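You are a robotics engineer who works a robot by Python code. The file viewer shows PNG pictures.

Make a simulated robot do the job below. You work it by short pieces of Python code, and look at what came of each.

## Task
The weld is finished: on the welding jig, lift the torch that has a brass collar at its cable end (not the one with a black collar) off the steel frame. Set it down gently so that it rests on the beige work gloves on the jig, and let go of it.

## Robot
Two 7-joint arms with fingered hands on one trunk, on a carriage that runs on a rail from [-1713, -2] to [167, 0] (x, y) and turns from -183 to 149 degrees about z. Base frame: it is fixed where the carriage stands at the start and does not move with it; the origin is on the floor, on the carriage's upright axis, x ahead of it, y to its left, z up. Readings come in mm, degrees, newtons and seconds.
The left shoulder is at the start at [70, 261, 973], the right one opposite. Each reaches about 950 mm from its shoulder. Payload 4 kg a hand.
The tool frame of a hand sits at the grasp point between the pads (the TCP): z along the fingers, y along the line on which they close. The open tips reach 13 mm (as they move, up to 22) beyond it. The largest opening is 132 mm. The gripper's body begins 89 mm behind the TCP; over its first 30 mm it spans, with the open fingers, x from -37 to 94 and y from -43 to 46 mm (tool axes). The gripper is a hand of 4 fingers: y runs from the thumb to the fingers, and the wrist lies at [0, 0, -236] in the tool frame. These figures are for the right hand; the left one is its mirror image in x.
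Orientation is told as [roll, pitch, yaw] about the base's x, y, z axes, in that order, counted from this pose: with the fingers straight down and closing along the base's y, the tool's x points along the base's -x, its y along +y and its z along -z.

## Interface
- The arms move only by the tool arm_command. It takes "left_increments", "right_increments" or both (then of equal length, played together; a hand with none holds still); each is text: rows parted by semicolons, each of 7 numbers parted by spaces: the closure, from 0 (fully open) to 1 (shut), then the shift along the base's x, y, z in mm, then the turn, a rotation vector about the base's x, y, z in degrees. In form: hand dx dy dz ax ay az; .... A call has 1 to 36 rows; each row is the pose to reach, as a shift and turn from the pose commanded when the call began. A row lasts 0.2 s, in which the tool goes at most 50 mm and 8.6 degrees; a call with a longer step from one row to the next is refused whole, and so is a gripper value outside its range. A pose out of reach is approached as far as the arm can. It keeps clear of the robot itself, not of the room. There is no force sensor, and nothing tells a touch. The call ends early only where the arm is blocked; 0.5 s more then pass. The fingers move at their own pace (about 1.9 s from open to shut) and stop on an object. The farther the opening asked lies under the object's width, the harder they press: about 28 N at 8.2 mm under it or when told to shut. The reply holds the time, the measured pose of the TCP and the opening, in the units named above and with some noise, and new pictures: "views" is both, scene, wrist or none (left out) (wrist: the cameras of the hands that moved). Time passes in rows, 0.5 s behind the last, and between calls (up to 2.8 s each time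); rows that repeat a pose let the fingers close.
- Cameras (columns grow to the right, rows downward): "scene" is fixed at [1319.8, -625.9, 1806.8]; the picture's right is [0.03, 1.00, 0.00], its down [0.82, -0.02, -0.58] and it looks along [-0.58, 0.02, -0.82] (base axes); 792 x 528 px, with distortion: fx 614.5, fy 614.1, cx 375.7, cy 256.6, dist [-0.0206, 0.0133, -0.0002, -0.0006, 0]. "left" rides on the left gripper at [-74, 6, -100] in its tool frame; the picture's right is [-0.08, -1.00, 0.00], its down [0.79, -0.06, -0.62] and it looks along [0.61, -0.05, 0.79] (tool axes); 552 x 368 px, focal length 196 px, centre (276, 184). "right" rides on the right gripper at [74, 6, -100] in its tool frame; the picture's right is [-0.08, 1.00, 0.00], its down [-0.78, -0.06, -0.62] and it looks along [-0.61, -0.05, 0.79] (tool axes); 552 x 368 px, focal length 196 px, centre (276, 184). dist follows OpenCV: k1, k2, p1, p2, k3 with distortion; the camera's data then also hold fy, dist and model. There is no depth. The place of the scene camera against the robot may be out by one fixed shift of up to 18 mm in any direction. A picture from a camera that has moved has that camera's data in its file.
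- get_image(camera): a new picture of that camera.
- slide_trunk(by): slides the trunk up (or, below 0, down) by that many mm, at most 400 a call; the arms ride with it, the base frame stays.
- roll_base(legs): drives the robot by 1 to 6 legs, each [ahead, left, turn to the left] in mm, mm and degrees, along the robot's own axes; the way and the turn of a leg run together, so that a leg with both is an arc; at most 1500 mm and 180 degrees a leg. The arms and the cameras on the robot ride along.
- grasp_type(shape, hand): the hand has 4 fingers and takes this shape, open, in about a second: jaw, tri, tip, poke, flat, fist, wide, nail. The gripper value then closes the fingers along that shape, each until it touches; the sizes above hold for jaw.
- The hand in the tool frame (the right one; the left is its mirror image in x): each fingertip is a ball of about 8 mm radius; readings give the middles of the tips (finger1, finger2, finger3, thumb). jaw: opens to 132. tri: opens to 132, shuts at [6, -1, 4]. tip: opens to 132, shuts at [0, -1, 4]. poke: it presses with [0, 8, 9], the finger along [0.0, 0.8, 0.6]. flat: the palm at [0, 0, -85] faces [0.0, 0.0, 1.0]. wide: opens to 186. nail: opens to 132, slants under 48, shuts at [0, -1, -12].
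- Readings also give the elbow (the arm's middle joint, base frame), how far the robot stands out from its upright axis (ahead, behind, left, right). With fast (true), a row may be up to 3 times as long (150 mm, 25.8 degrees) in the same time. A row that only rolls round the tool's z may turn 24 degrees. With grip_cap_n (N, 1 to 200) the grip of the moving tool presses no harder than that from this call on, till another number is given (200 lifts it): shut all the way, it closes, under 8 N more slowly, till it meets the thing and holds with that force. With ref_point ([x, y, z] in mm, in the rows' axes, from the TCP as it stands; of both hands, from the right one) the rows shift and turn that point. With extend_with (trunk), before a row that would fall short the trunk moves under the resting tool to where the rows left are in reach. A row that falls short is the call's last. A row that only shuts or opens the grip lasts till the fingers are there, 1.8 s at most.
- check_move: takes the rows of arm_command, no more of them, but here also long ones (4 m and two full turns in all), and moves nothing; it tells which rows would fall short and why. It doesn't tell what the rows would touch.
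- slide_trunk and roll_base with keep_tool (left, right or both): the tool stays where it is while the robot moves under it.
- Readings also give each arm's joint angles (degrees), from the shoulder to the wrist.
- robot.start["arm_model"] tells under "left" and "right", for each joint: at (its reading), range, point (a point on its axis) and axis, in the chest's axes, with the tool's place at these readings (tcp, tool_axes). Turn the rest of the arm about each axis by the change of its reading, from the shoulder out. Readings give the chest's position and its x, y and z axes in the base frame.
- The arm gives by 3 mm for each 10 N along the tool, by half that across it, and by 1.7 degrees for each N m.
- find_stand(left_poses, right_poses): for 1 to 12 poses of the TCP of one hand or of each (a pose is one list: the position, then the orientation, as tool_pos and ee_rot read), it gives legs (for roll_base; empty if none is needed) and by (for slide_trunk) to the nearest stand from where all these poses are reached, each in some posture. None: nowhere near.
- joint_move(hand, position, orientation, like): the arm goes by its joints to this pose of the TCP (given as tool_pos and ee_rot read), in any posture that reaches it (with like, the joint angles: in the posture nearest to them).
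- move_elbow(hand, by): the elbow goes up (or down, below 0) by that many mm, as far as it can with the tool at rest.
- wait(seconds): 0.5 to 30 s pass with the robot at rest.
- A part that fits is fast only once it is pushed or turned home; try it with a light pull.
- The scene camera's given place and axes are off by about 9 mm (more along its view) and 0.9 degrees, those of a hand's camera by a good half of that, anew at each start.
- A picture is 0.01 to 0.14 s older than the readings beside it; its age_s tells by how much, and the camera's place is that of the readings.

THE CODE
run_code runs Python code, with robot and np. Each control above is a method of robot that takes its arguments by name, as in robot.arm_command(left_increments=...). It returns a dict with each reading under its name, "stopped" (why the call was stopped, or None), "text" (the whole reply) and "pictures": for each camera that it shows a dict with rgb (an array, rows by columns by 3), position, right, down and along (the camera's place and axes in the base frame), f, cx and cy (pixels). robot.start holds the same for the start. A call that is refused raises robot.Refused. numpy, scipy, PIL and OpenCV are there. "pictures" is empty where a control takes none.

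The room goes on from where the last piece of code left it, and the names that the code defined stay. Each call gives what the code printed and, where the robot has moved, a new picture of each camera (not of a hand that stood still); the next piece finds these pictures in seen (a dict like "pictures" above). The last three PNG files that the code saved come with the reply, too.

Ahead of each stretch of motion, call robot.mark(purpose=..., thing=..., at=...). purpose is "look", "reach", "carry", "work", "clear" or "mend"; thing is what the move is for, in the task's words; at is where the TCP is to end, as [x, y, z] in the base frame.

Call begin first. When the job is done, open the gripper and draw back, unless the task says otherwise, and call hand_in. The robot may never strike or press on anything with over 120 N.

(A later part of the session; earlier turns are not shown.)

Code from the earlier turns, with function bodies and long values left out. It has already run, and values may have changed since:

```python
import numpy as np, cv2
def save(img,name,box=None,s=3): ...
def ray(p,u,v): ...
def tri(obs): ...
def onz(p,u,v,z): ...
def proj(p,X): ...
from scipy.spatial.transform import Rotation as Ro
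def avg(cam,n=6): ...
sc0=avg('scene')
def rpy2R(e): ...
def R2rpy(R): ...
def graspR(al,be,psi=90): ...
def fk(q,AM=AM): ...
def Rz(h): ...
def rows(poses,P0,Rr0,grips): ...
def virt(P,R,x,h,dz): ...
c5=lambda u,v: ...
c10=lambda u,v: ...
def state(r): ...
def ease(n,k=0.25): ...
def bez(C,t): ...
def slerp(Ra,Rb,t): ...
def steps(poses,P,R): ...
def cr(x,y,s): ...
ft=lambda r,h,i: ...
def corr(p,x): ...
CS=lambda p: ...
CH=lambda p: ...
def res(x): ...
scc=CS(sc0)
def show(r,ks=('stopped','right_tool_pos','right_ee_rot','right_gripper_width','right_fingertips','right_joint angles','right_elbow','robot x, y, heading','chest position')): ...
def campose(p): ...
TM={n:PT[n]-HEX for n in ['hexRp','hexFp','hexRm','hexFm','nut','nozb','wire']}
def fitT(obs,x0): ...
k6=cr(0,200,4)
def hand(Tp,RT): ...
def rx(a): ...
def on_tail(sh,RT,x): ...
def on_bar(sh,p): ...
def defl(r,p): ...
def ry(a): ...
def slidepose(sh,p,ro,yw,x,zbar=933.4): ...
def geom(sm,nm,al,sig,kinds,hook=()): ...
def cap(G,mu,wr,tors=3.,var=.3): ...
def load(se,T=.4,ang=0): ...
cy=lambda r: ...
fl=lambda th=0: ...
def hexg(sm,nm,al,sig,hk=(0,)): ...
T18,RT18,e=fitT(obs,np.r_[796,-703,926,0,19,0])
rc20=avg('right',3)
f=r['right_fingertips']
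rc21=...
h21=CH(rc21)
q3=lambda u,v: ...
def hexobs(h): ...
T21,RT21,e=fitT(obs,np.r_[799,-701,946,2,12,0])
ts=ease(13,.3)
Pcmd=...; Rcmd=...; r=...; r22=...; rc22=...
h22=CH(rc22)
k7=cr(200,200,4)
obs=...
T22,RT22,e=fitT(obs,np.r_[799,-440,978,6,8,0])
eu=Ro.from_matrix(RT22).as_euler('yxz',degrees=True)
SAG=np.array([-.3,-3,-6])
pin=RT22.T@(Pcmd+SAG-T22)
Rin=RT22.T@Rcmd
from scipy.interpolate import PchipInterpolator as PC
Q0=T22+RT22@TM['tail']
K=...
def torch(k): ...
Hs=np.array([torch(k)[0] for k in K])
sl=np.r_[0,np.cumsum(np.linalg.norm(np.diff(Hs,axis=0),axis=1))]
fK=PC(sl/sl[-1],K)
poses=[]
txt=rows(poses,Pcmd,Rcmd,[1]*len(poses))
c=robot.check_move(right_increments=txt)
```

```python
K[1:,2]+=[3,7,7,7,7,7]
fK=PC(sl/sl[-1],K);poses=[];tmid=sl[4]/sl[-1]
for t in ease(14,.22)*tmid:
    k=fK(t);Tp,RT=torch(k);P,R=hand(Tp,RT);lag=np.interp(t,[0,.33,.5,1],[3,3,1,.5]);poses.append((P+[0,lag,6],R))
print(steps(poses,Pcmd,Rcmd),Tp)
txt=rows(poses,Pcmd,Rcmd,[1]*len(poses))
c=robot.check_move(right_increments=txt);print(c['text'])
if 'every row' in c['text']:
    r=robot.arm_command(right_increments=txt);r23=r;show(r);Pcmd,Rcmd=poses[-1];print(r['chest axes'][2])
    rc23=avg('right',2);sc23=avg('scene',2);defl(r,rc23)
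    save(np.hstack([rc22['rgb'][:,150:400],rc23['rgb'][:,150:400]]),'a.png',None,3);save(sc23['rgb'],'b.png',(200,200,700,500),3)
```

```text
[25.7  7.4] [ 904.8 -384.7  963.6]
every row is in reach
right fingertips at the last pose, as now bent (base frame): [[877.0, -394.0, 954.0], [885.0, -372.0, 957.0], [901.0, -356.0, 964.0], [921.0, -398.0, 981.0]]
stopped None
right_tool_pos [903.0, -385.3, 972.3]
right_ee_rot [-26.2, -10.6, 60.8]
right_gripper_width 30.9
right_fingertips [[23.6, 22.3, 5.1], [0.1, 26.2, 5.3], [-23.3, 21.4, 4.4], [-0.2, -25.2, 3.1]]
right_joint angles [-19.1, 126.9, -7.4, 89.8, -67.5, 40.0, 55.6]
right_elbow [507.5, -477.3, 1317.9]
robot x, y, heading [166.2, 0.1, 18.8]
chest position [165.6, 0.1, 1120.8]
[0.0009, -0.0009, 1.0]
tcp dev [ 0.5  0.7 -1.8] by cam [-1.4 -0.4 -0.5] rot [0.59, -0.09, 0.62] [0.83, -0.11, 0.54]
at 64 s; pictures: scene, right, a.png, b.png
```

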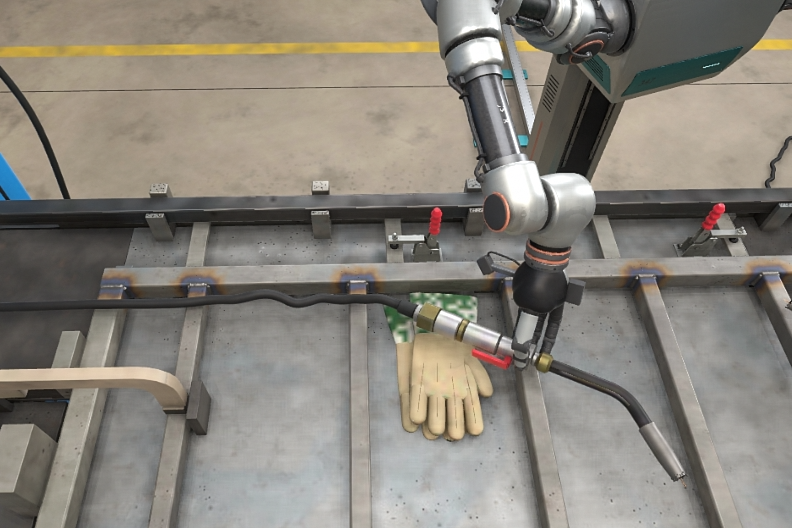

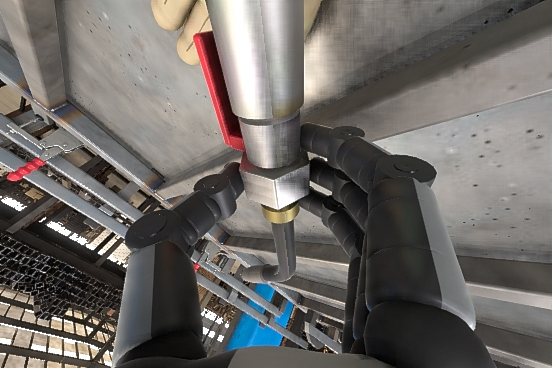

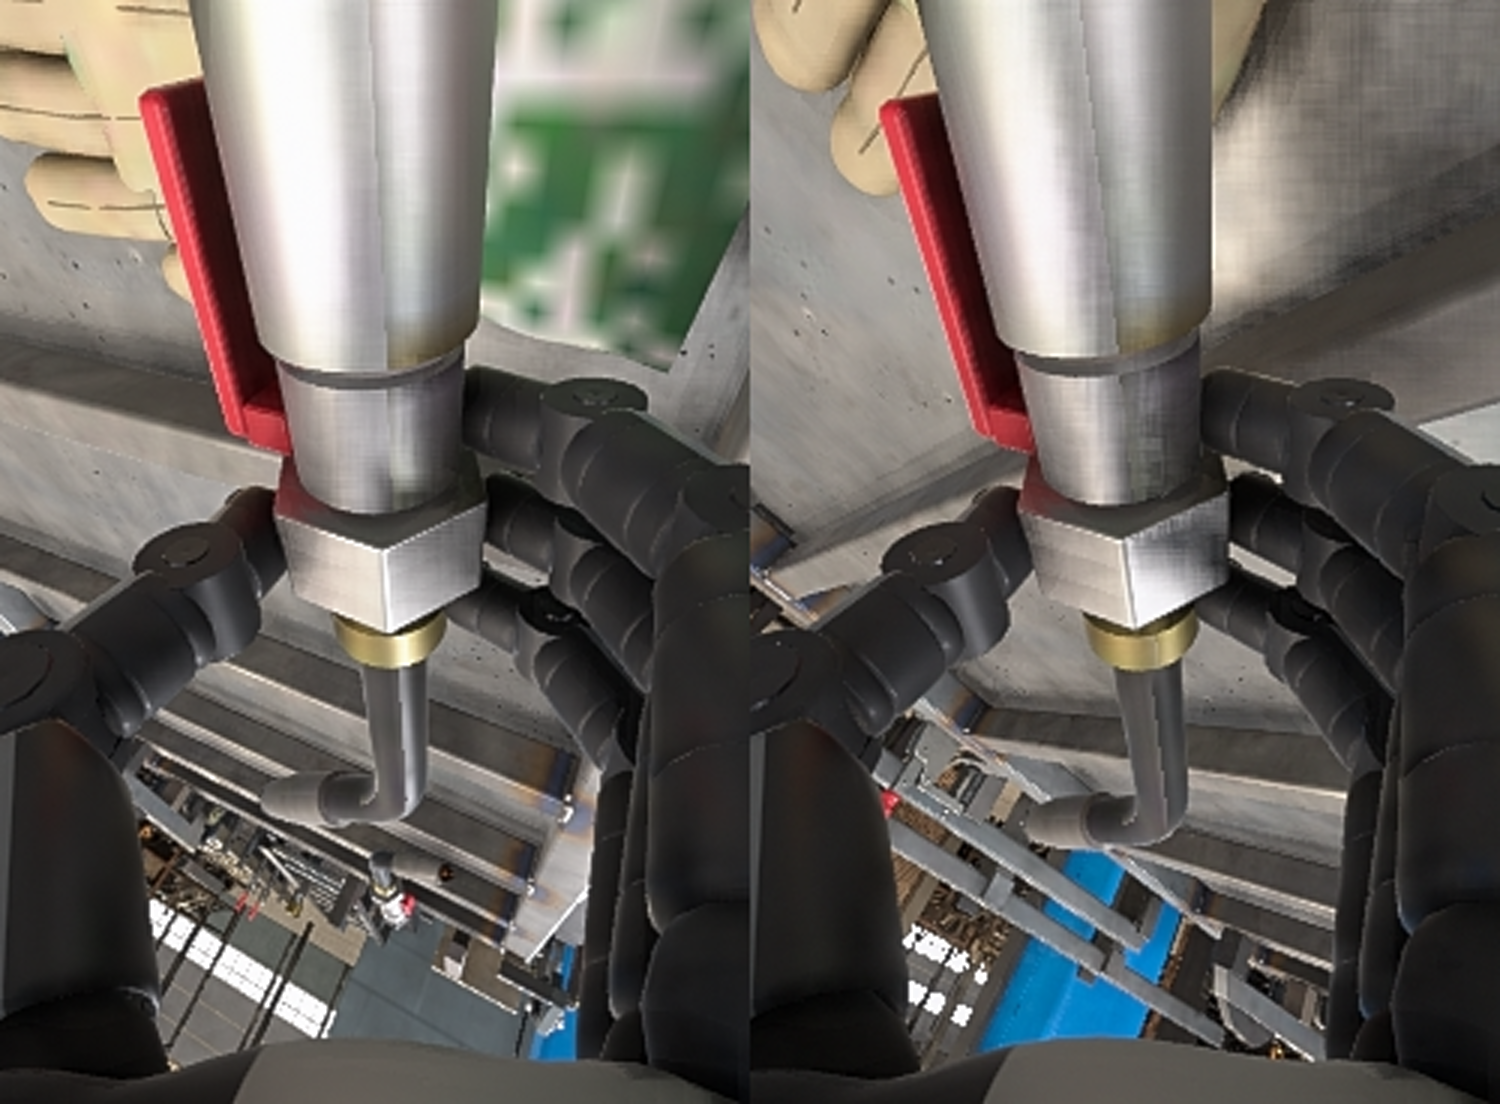

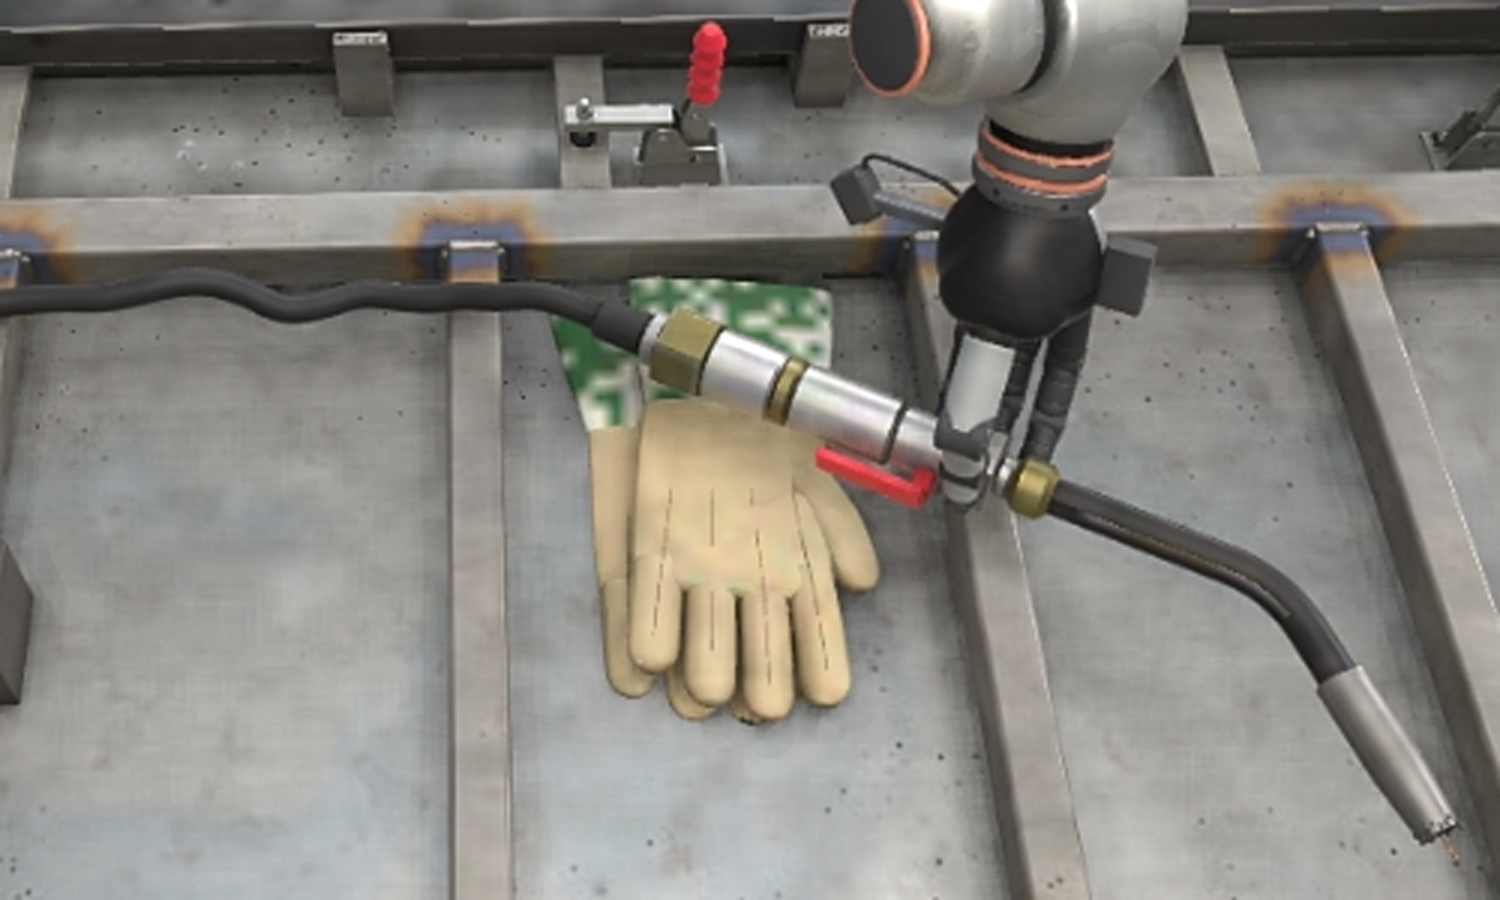

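```python
h23=CH(rc23);k8=cr(200,200,3)
obs=[(h23,'hexRp',q3(1020,509),.5),(h23,'hexRm',q3(1122,540),.5),(h23,'hexFm',q3(1132,629),.5),(h23,'hexFp',q3(1041,594),.5),(h23,'nozb',q3(1098,821),.5),
(scc,'tail',k8(597,316),1),(scc,'wire',k8(1457,863),1),(scc,'nozb',k8(1340,678),1),(scc,'collar',k8(686,351),.7),(scc,'ring',k8(786,391),.7),(scc,'nut',k8(1033,489),1)]
T23,RT23,e=fitT(obs,np.r_[904,-385,966,8,5,-33]);eu=Ro.from_matrix(RT23).as_euler('yxz',degrees=True);print(T23,eu,e,'tail',T23+RT23@TM['tail'],'tip',T23+RT23@TM['wire'])
Pa=Pcmd+[-.4,.2,-1.2];print(RT23.T@(Pa-T23),RT23.T@Rcmd[:,2],[ (RT23.T@(Pa+Rcmd@np.array(f)-T23)).round(1).tolist() for f in r23['right_fingertips']])
G={}
for n,(u,v) in dict(cuffL=c5(350,266),cuffR=c5(688,288),wristL=c5(376,472),wristR=c5(668,488),palmL=c5(360,720),pinkytip=c5(390,915),ringtip=c5(483,970),midtip=c5(580,992),indextip=c5(675,970),gapRM=c5(532,880),gapMI=c5(624,880),thumbtip=c5(735,782)).items():G[n]=onz(scc,u,v,891);print(n,G[n])
for n,(u,v) in dict(lowcuffL=c5(220,318),lowwristL=c5(280,517)).items():print(n,onz(scc,u,v,878))
for n,uv in dict(b4=c5(962,1000),b4b=c5(872,450),b3=c5(140,700),b3b=c5(130,270)).items():print(n,onz(scc,*uv,916))
```

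```text
[ 904.1 -384.6  967.6] [  8.6   8.1 -30.8] [ 0.3  0.4 -0.2 -0.2 -0.1 -0.5  0.3 -0.4 -0.3  0.4 -0.3  0.   0.1  0.4
  0.8  0.4 -1.1 -0.4  0.  -0.2  0.1 -0.9] tail [ 795.3 -567.5  937.2] tip [1108.4 -218.1  991.9]
[-1.9 -1.2  5.3] [ 0.6  0.  -0.8] [[-16.8, -24.6, -12.3], [-20.4, -1.1, -14.0], [-17.5, 22.2, -9.8], [20.5, -0.9, 17.2]]
cuffL [ 743.1 -544.   891. ]
cuffR [ 754.9 -427.6  891. ]
wristL [ 824.1 -539.9  891. ]
wristR [ 832.4 -443.7  891. ]
palmL [ 912.3 -550.4  891. ]
pinkytip [ 976.  -545.1  891. ]
ringtip [ 993.8 -518.3  891. ]
midtip [1001.2 -489.8  891. ]
indextip [ 995.3 -460.6  891. ]
gapRM [ 966.1 -501.   891. ]
gapMI [ 966.8 -472.9  891. ]
thumbtip [ 936.  -434.8  891. ]
lowcuffL [ 755.2 -589.3  878. ]
lowwristL [ 833.2 -571.8  878. ]
b4 [1015.2 -382.6  916. ]
b4b [ 833.6 -380.6  916. ]
b3 [ 915.2 -619.6  916. ]
b3b [ 758.8 -620.3  916. ]
at 64 s; pictures: none, as the robot has not moved
```

```python
print(TM)
print(Pcmd,R2rpy(Rcmd),T23)
pin=RT23.T@(Pa-T23); Rin=RT23.T@Rcmd
print(pin,Rin.round(2))
from PIL import Image
Image.fromarray(np.uint8(sc23['rgb'])).save('a.png')
Image.fromarray(np.uint8(rc23['rgb'])).resize((1104,736),Image.LANCZOS).save('b.png')
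```

```text
{'hexRp': array([ 10.9, -11.3,  20.6]), 'hexFp': array([11.3, 11.6, 20.1]), 'hexRm': array([-11.7, -12.3,  18.8]), 'hexFm': array([-11.5,  11.5,  18.5]), 'nut': array([-0.1, 29. ,  0.3]), 'nozb': array([ 34. , 184.7,   4.1]), 'wire': array([ 91.1, 248.5,   2.7]), 'tail': array([   0., -215.,    0.]), 'ring': array([   0., -103.,    0.]), 'collar': array([   0. , -163.5,    0. ]), 'neck60': array([ 0., 43.,  0.])}
[ 902.5 -386.   974.1] [-26.4 -10.   60.2] [ 904.1 -384.6  967.6]
[-1.9 -1.2  5.3] [[ 0.  -0.8  0.6]
 [-1.  -0.   0. ]
 [-0.  -0.6 -0.8]]
at 64 s; pictures: a.png, b.png
```

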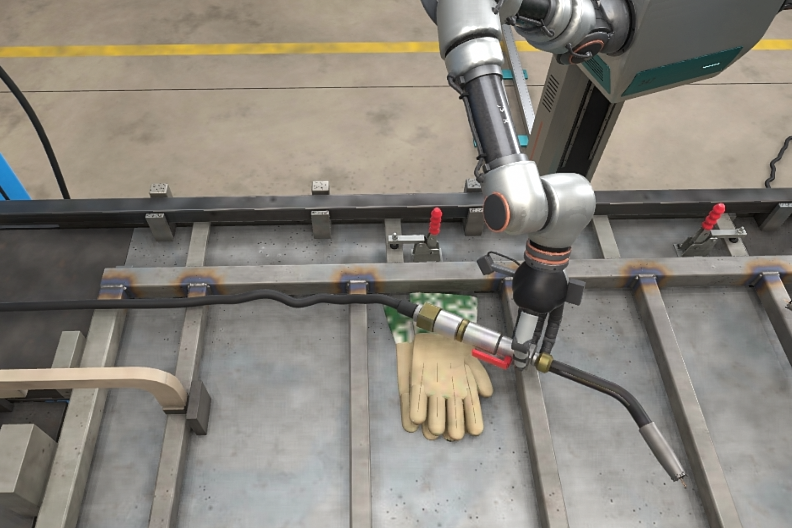

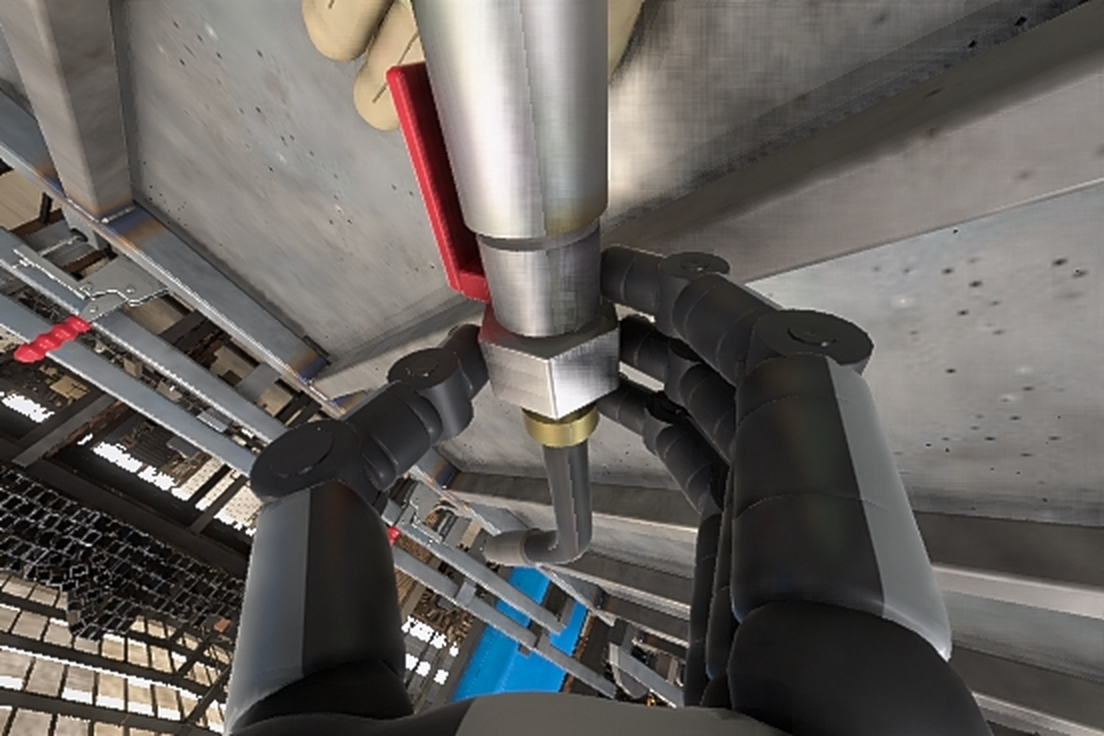

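```python
h=CH(rc23)
for uv in [(130,205),(330,355),(315,385),(105,220),(190,250)]:
    print(uv,onz(h,(uv[0]/2-.25,uv[1]/2-.25),916),onz(h,(uv[0]/2-.25,uv[1]/2-.25),870))
for psi in (20,23,26):
    Tp,RT=torch(np.array([768,-570,914,psi,0,6.]))
    print(psi,Tp,'wire',Tp+RT@TM['wire'],'neck128',Tp+RT@np.array([0,128,0]),'nozb',Tp+RT@TM['nozb'],hand(Tp,RT)[0],R2rpy(hand(Tp,RT)[1]))
save(sc23['rgb'],'a.png',(330,240,620,480),4)
save(sc0['rgb'],'b.png',(330,240,620,480),4)
```

```text
Traceback (most recent call last):
  File "code47", line 3, in <module>
    print(uv,onz(h,(uv[0]/2-.25,uv[1]/2-.25),916),onz(h,(uv[0]/2-.25,uv[1]/2-.25),870))
             ~~~^^^^^^^^^^^^^^^^^^^^^^^^^^^^^^^^^
TypeError: onz() missing 1 required positional argument: 'z'
at 64 s; pictures: none, as the robot has not moved
```

```python
h=CH(rc23)
for uv in [(130,205),(330,355),(315,385),(105,220),(190,250)]:
    print(uv,onz(h,uv[0]/2-.25,uv[1]/2-.25,916),onz(h,uv[0]/2-.25,uv[1]/2-.25,870))
for psi in (20,23,26):
    Tp,RT=torch(np.array([768,-570,914,psi,0,6.]))
    print(psi,Tp,'wire',Tp+RT@TM['wire'],'neck128',Tp+RT@np.array([0,128,0]),'nozb',Tp+RT@TM['nozb'],hand(Tp,RT)[0],R2rpy(hand(Tp,RT)[1]))
save(sc23['rgb'],'a.png',(330,240,620,480),4)
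save(sc0['rgb'],'b.png',(330,240,620,480),4)
```

```text
(130, 205) [1271.9 -587.8  916. ] [1435.1 -641.4  870. ]
(330, 355) [1235.3 -400.8  916. ] [1385.4 -387.8  870. ]
(315, 385) [1366.3 -376.4  916. ] [1563.2 -354.6  870. ]
(105, 220) [1363.8 -616.   916. ] [1559.7 -679.6  870. ]
(190, 250) [1262.1 -537.9  916. ] [1421.8 -573.7  870. ]
20 [ 970.  -496.5  914. ] wire [1234.6 -496.8  907.1] neck128 [1090.3 -452.7  914. ] nozb [1155.3 -465.5  914.5] [ 968.4 -495.6  919.5] [-28.9  -1.9  21. ]
23 [ 965.9 -486.   914. ] wire [1230.2 -472.5  907.1] neck128 [1083.7 -436.   914. ] nozb [1149.3 -445.3  914.5] [ 964.2 -485.2  919.5] [-28.9  -1.9  24. ]
26 [ 961.2 -475.8  914. ] wire [1224.4 -448.5  907.1] neck128 [1076.3 -419.6  914. ] nozb [1142.2 -425.5  914.5] [ 959.5 -475.1  919.5] [-28.9  -1.9  27. ]
at 64 s; pictures: a.png, b.png
```

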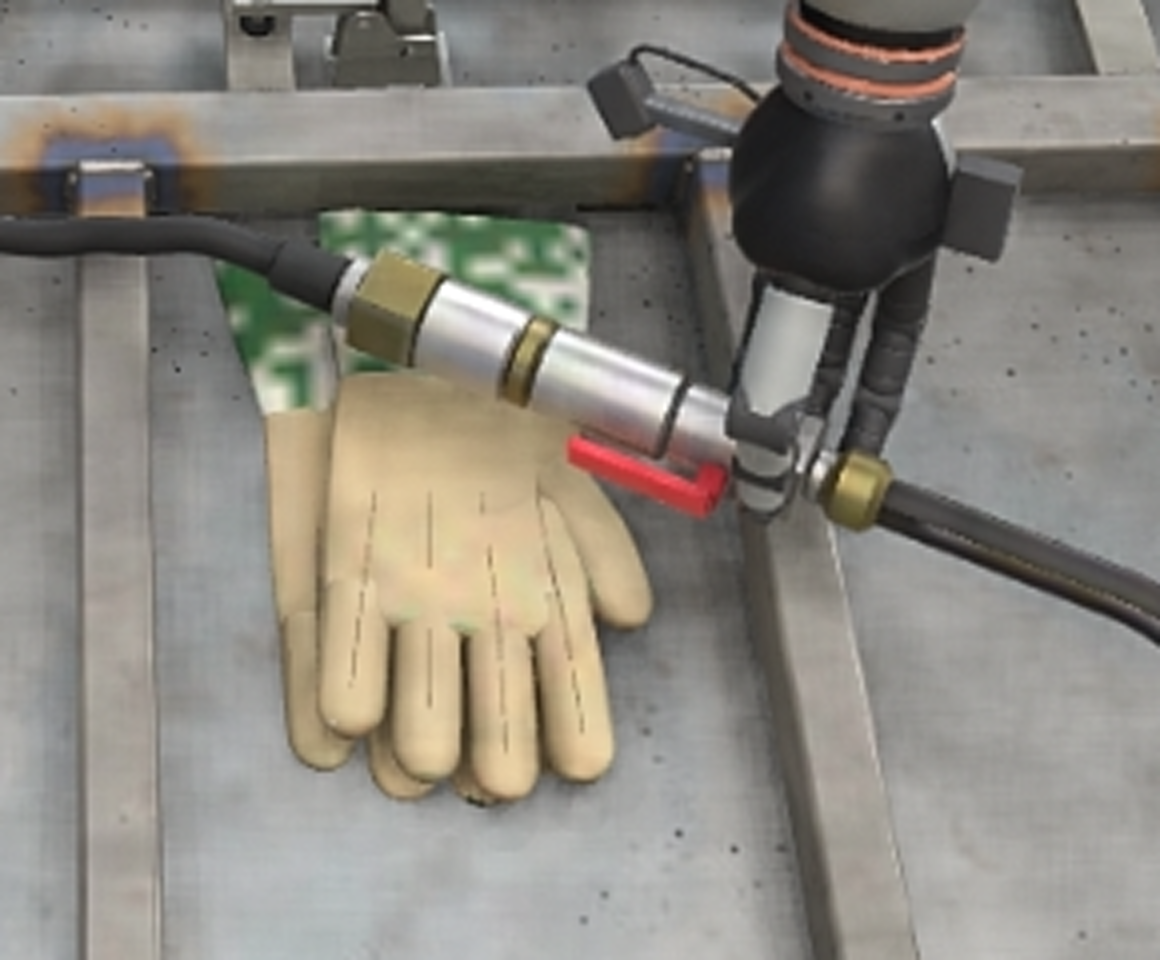

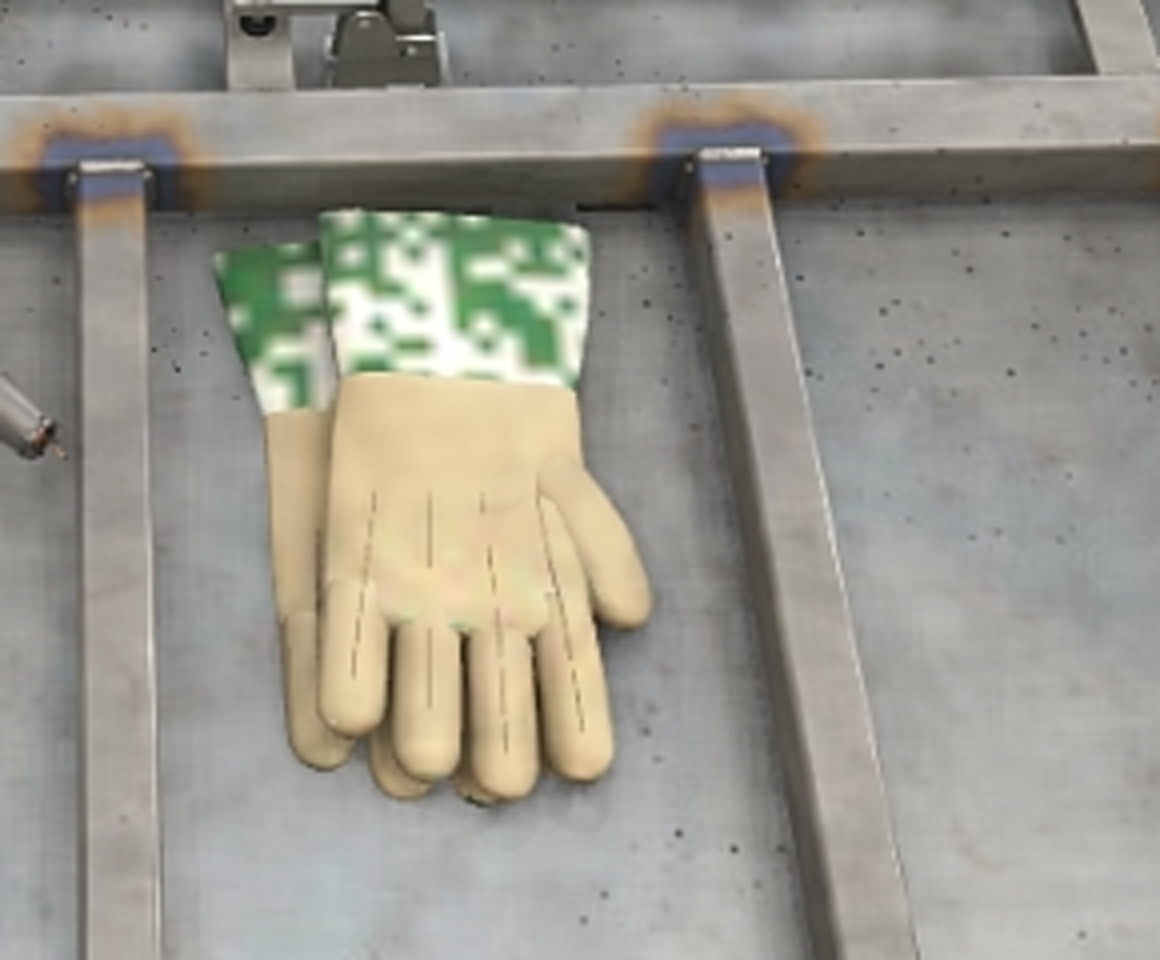

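```python
e=Ro.from_matrix(RT23).as_euler('yxz',degrees=True)
tl=T23+RT23@TM['tail']
k0=np.array([*tl,e[2]+90,e[1],e[0]]);print(k0)
K=np.array([k0,[783,-567,939,42,5,8],[774,-567,938,29,2,7],[770,-567,936,21.5,-1,6]],float)
u=(k0[3]-K[:,3])/(k0[3]-K[-1,3])
f=PC(u,K)
n=15
off=Pcmd-hand(*torch(k0))[0];print(off)
poses=[]
for t in ease(n,0.3):
    Tp,RT=torch(f(t));P,R=hand(Tp,RT);poses.append((P+off,R))
    print(Tp.round(0),(Tp+RT@TM['wire']).round(0))
print(steps(poses,Pcmd,Rcmd))
txt=rows(poses,Pcmd,Rcmd,[1]*n)
c=robot.check_move(right_increments=txt);print(c['text'])
```

```text
[ 795.3 -567.5  937.2   59.2    8.1    8.6]
[ 0.4 -0.2  1.2]
[ 905. -386.  967.] [1111. -221.  991.]
[ 909. -388.  967.] [1118. -228.  990.]
[ 914. -392.  966.] [1129. -239.  988.]
[ 920. -398.  965.] [1143. -256.  984.]
[ 928. -405.  963.] [1158. -277.  980.]
[ 935. -414.  960.] [1173. -300.  975.]
[ 942. -423.  958.] [1187. -324.  970.]
[ 948. -433.  955.] [1199. -349.  964.]
[ 954. -444.  952.] [1209. -375.  958.]
[ 959. -455.  948.] [1218. -402.  951.]
[ 963. -466.  944.] [1225. -428.  944.]
[ 966. -475.  940.] [1230. -451.  935.]
[ 968. -482.  936.] [1232. -467.  928.]
[ 970. -486.  933.] [1234. -477.  923.]
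[ 970. -488.  932.] [1234. -482.  921.]
[12.5  3.7]
every row is in reach
right fingertips at the last pose, as now bent (base frame): [[941.0, -480.0, 923.0], [961.0, -468.0, 921.0], [984.0, -463.0, 924.0], [977.0, -509.0, 947.0]]
at 64 s; pictures: scene
```

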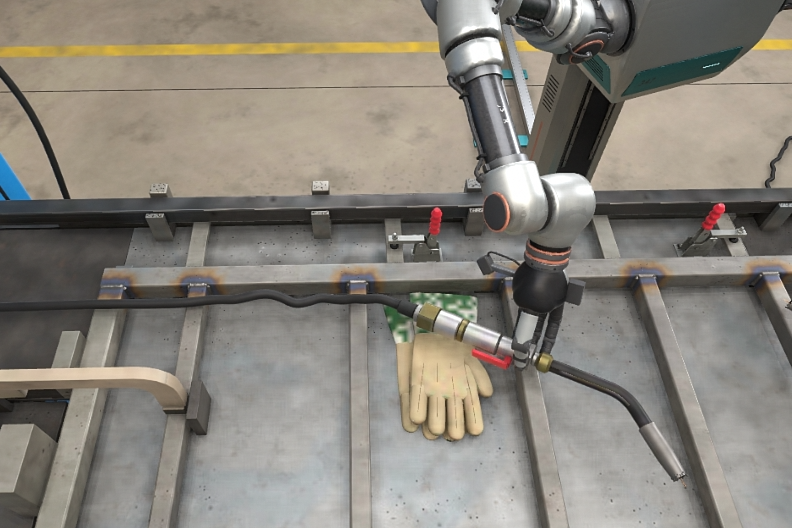

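```python
robot.mark(purpose="carry",thing="torch with the brass collar",at=[967,-486,919])
r=robot.arm_command(right_increments=txt)
Pcmd,Rcmd=poses[-1]
show(r)
rc24=avg('right');sc24=avg('scene')
defl(r,rc24)
save(sc24['rgb'],'a.png',(330,260,570,528),4)
save(np.hstack([rc23['rgb'][:,150:400],rc24['rgb'][:,150:400]]),'b.png',None,3)
```

```text
stopped None
right_tool_pos [969.5, -486.9, 937.2]
right_ee_rot [-28.9, -0.4, 23.5]
right_gripper_width 30.9
right_fingertips [[22.6, 18.0, 3.3], [-0.8, 27.4, 5.3], [-22.9, 23.1, 6.0], [0.1, -25.6, 4.4]]
right_joint angles [-49.7, 139.0, -4.9, 56.2, -53.0, 54.5, 73.5]
right_elbow [615.0, -380.2, 1280.2]
robot x, y, heading [166.2, 0.1, 18.8]
chest position [165.6, 0.2, 1120.8]
tcp dev [ 0.6  0.7 -1.7] by cam [-0.9  1.6 -1.1] rot [-0.24, 0.4, 0.96] [-0.08, 0.29, 0.82]
at 67 s; pictures: scene, right, a.png, b.png
```

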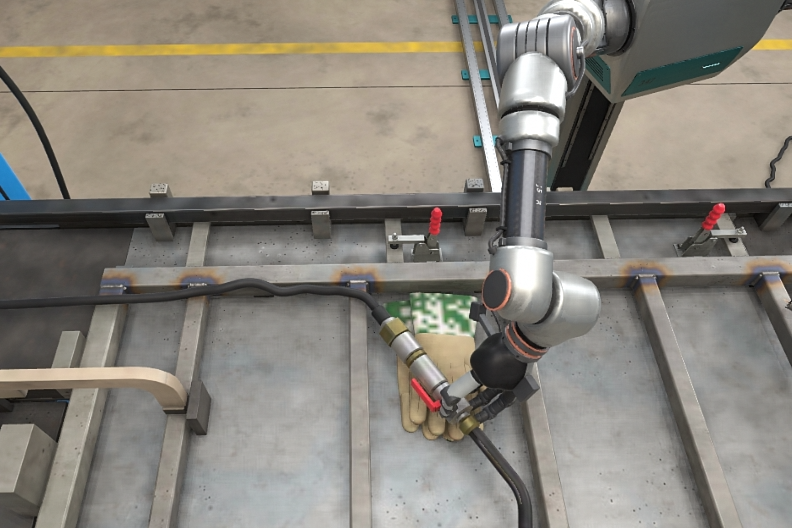

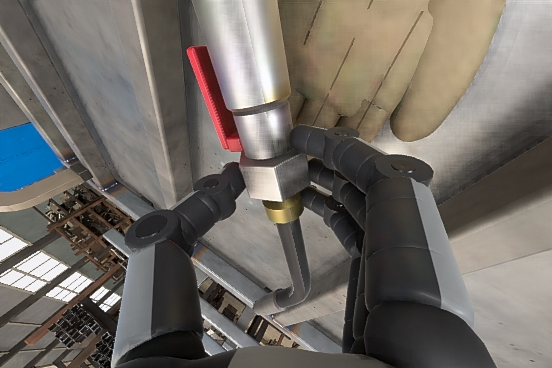

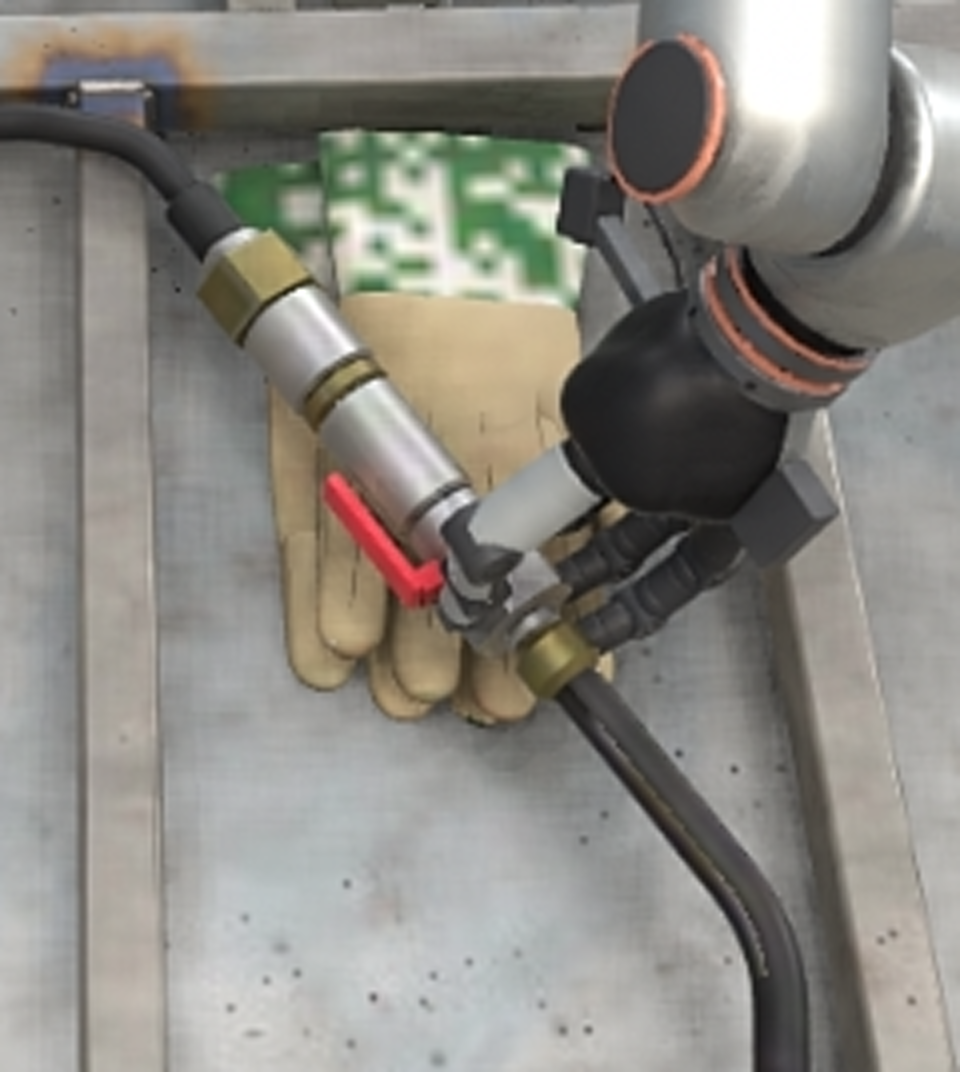

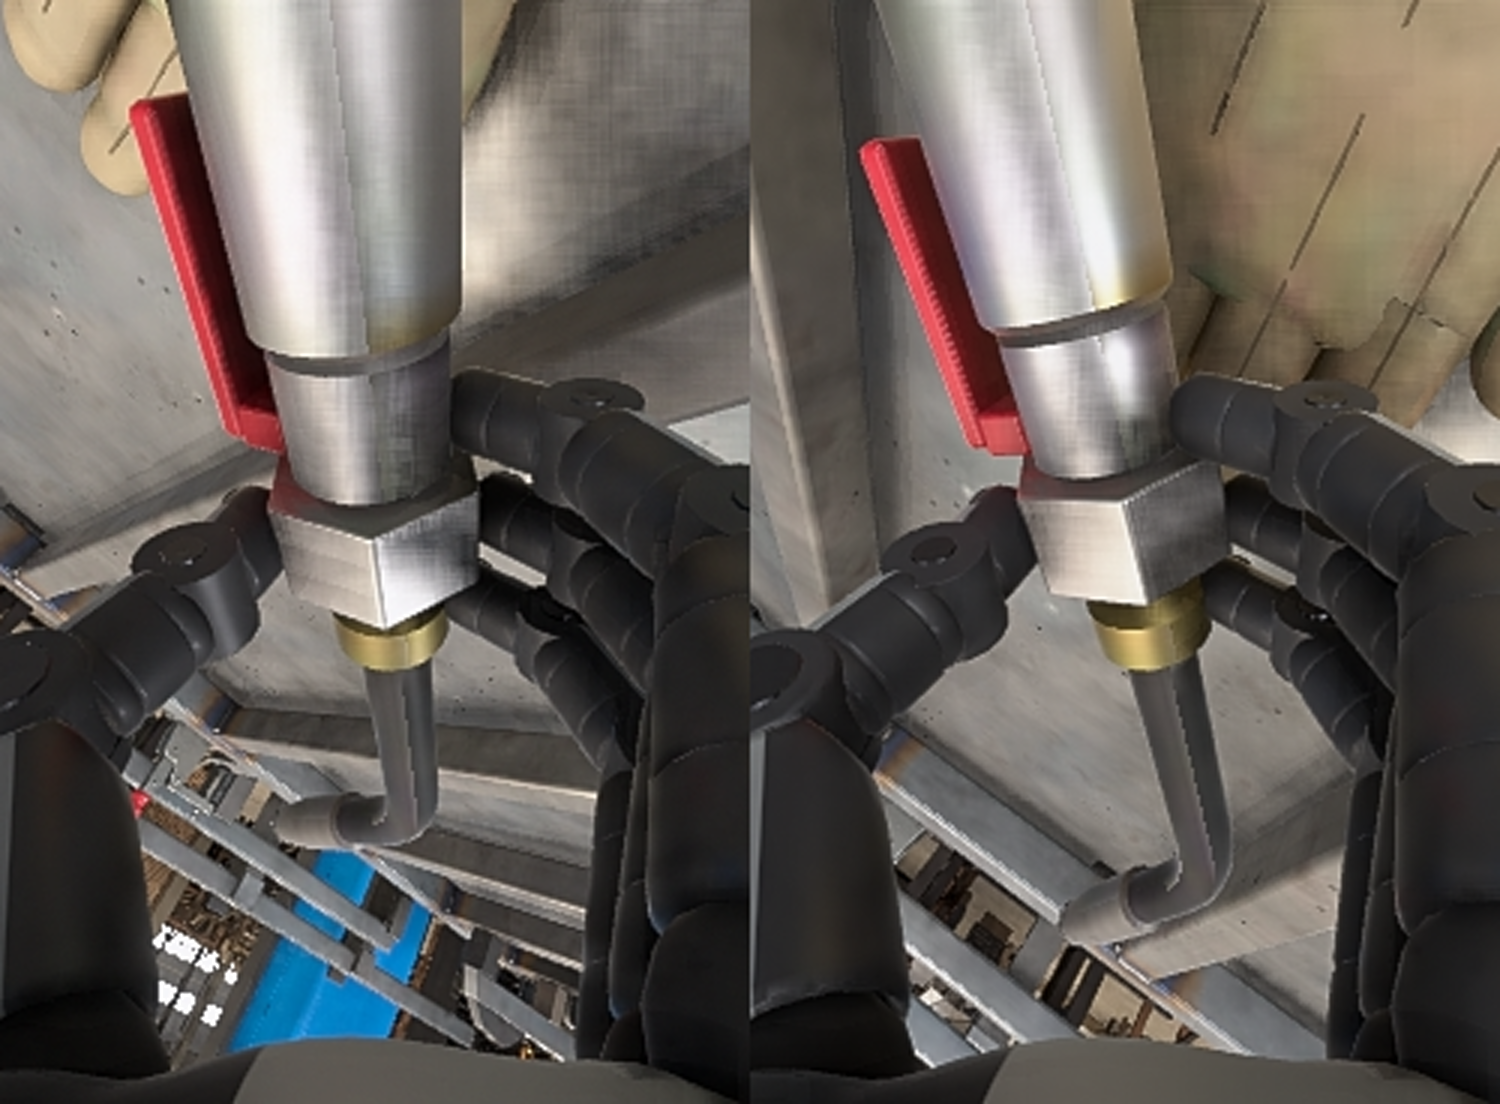

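```python
h24=CH(rc24);m=cr(330,260,4)
obs=[(h24,'hexRp',q3(1022,497),1),(h24,'hexRm',q3(1122,503),1),(h24,'hexFm',q3(1150,603),1),(h24,'hexFp',q3(1050,595),1),(h24,'nozb',q3(1138,900),1),(h24,'wire',q3(1060,920),.5),
(scc,'tail',m(187,197),1),(scc,'collar',m(255,285),1),(scc,'ring',m(345,392),1),(scc,'nut',m(555,660),1)]
T24,RT24,res=fitT(obs,np.array([970,-487,932,0,0,-60.]))
print(T24,Ro.from_matrix(RT24).as_euler('yxz',degrees=True),res.round(1))
for n_ in ('tail','collar','ring','nut','nozb','wire'):print(n_,T24+RT24@TM[n_])
print('neck',T24+RT24@[0,128,0])
P,R=state(r)
for t_ in r['right_fingertips']:print((RT24.T@(P+R@np.array(t_)-T24)).round(1),(P+R@np.array(t_)).round(0))
Image.fromarray(cv2.resize(rc24['rgb'],None,fx=2.5,fy=2.5,interpolation=cv2.INTER_CUBIC)).save('a.png')
save(sc24['rgb'],'b.png',(0,240,420,380),3)
```

```text
[ 971.2 -489.6  928.6] [ -2.8   3.1 -58. ] [-0.   2.   0.4 -0.7 -1.4  0.1  0.4 -0.6 -0.4  0.1  0.6  0.1 -0.2 -0.3
  0.4 -0.3 -0.2  0.4  0.6  0. ]
tail [ 789.  -603.3  917. ]
collar [ 832.7 -576.1  919.8]
ring [ 883.9 -544.1  923. ]
nut [ 995.7 -474.2  930.4]
nozb [1145.2 -420.8  944.2]
wire [1229.4 -435.5  949. ]
neck [1079.6 -422.   935.4]
[-20.6 -20.3  -1. ] [ 943. -483.  925.]
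[-24.7   3.6  -8.2] [ 962. -467.  919.]
[-17.4  24.9  -8.1] [ 984. -462.  921.]
[21.9 -2.8 16.3] [ 979. -509.  946.]
at 67 s; pictures: a.png, b.png
```

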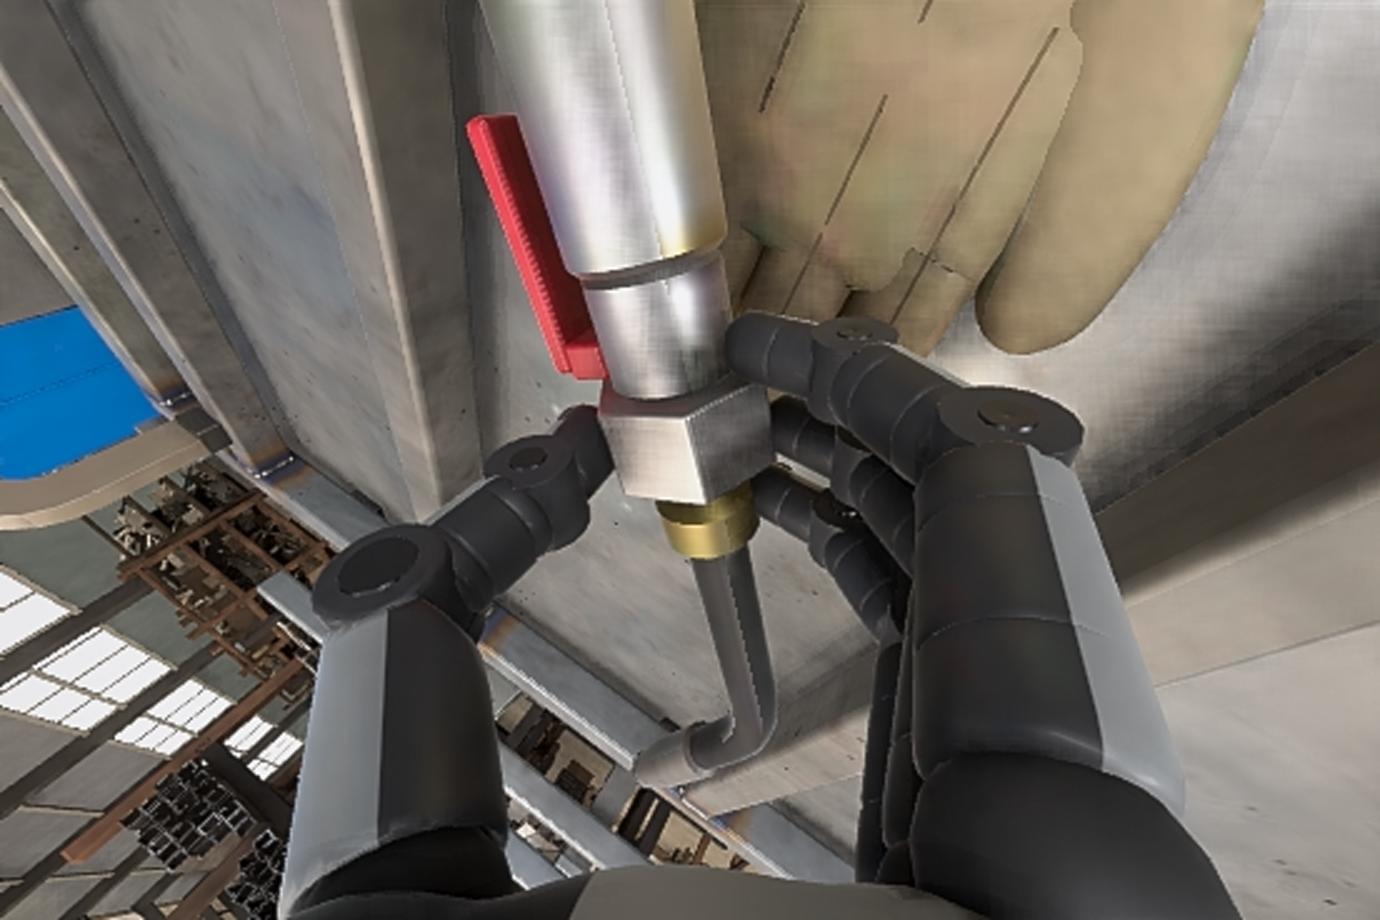

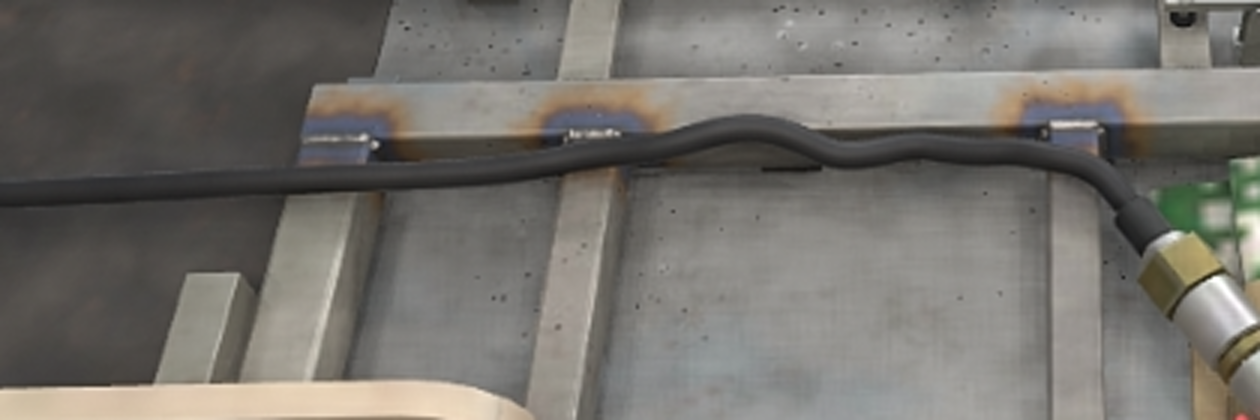

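```python
Pa=Pcmd+np.array([0,1,-1.5])
pin=RT24.T@(Pa-T24);Rin=RT24.T@Rcmd
print(pin,Rin.round(2))
sh=np.array([166.2,0.1,0])+Rz(18.8)@np.array([70,-261,1123.])
print(sh,np.linalg.norm(Pcmd-236*Rcmd[:,2]-sh))
for psi in (20,25):
  for pit in (0,3):
    for ro in (10,15,20,25):
        RT=Rz(psi-90)@rx(pit)@ry(ro);P,R=hand(np.array([975,-476,918.]),RT)
        W=P-236*R[:,2]
        c=robot.check_move(right_increments=rows([(P,R)],Pcmd,Rcmd,[1]))
        print(psi,pit,ro,R2rpy(R),W.round(0),np.linalg.norm(W-sh).round(0),c['text'][:90].replace('\n',' '))
print(r['text'])
```

```text
[-3.4  0.1  9.1] [[-0.2 -0.9  0.4]
 [-1.   0.1 -0.1]
 [ 0.1 -0.5 -0.9]]
[ 316.6 -224.4 1123. ] 626.7525306709949
20 0 10 [-16.7   4.2  11.3] [ 978. -405. 1153.] 686.0 every row is in reach right fingertips at the last pose, as now bent (base frame): [[948.0
20 0 15 [-11.7   4.9  11.7] [ 985. -424. 1158.] 698.0 every row is in reach right fingertips at the last pose, as now bent (base frame): [[948.0
20 0 20 [-6.7  5.6 12.1] [ 992. -444. 1161.] 711.0 right hand would fall short: row 1 (row 1: joint 1 at its end (1 is at the shoulder); shor
20 0 25 [-1.7  6.3 12.7] [ 999. -464. 1162.] 724.0 right hand would fall short: row 1 (row 1: joint 1 at its end (1 is at the shoulder); shor
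20 3 10 [-16.2   1.2  11.3] [ 966. -409. 1154.] 676.0 every row is in reach right fingertips at the last pose, as now bent (base frame): [[948.0
20 3 15 [-11.3   2.   11.7] [ 973. -429. 1159.] 688.0 every row is in reach right fingertips at the last pose, as now bent (base frame): [[948.0
20 3 20 [-6.3  2.7 12.2] [ 980. -448. 1162.] 701.0 every row is in reach right fingertips at the last pose, as now bent (base frame): [[948.0
20 3 25 [-1.4  3.3 12.7] [ 987. -468. 1163.] 715.0 right hand would fall short: row 1 (row 1: joint 1 at its end (1 is at the shoulder); shor
25 0 10 [-16.7   4.2  16.3] [ 971. -405. 1153.] 680.0 every row is in reach right fingertips at the last pose, as now bent (base frame): [[947.0
25 0 15 [-11.7   4.9  16.7] [ 980. -424. 1158.] 694.0 every row is in reach right fingertips at the last pose, as now bent (base frame): [[947.0
25 0 20 [-6.7  5.6 17.1] [ 989. -443. 1161.] 708.0 right hand would fall short: row 1 (row 1: joint 1 at its end (1 is at the shoulder); shor
25 0 25 [-1.7  6.3 17.7] [ 998. -462. 1162.] 723.0 right hand would fall short: row 1 (row 1: joint 1 at its end (1 is at the shoulder); shor
25 3 10 [-16.2   1.2  16.3] [ 960. -410. 1154.] 671.0 every row is in reach right fingertips at the last pose, as now bent (base frame): [[947.0
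25 3 15 [-11.3   2.   16.7] [ 969. -429. 1159.] 684.0 every row is in reach right fingertips at the last pose, as now bent (base frame): [[947.0
25 3 20 [-6.3  2.7 17.2] [ 977. -448. 1162.] 699.0 every row is in reach right fingertips at the last pose, as now bent (base frame): [[947.0
25 3 25 [-1.4  3.3 17.7] [ 986. -467. 1163.] 714.0 right hand would fall short: row 1 (row 1: joint 1 at its end (1 is at the shoulder); shor
time_s: 67.0
left_tool_pos: [711.4, 118.4, 1238.4]
left_ee_rot: [0.1, 0.0, 18.7]
left_gripper_width: 131.9
left_shape: jaw
left_fingertips: [[-23.3, 73.9, 3.9], [0.1, 74.6, 5.0], [22.2, 74.5, 5.2], [0.6, -75.6, 4.2]]
left_joint angles: [123.7, -9.4, -89.9, 29.9, -67.2, 115.5, -45.4]
left_elbow: [462.4, 281.4, 1320.0]
right_tool_pos: [969.5, -486.9, 937.2]
right_ee_rot: [-28.9, -0.4, 23.5]
right_gripper_width: 30.9
right_shape: jaw
right_fingertips: [[22.6, 18.0, 3.3], [-0.8, 27.4, 5.3], [-22.9, 23.1, 6.0], [0.1, -25.6, 4.4]]
right_joint angles: [-49.7, 139.0, -4.9, 56.2, -53.0, 54.5, 73.5]
right_elbow: [615.0, -380.2, 1280.2]
right joints allow a turn about the tool's z of: [100.0, -250.0]
trunk travel left (down, up): [-598.0, 342.0]
robot x, y, heading: [166.2, 0.1, 18.8]
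stands out: [657.0, 2016.0, 787.0, 762.0]
chest position: [165.6, 0.2, 1120.8]
chest axes: [[0.9466, 0.3225, -0.0007], [-0.3225, 0.9466, 0.001], [0.001, -0.0007, 1.0]]
at 67 s; pictures: scene
```

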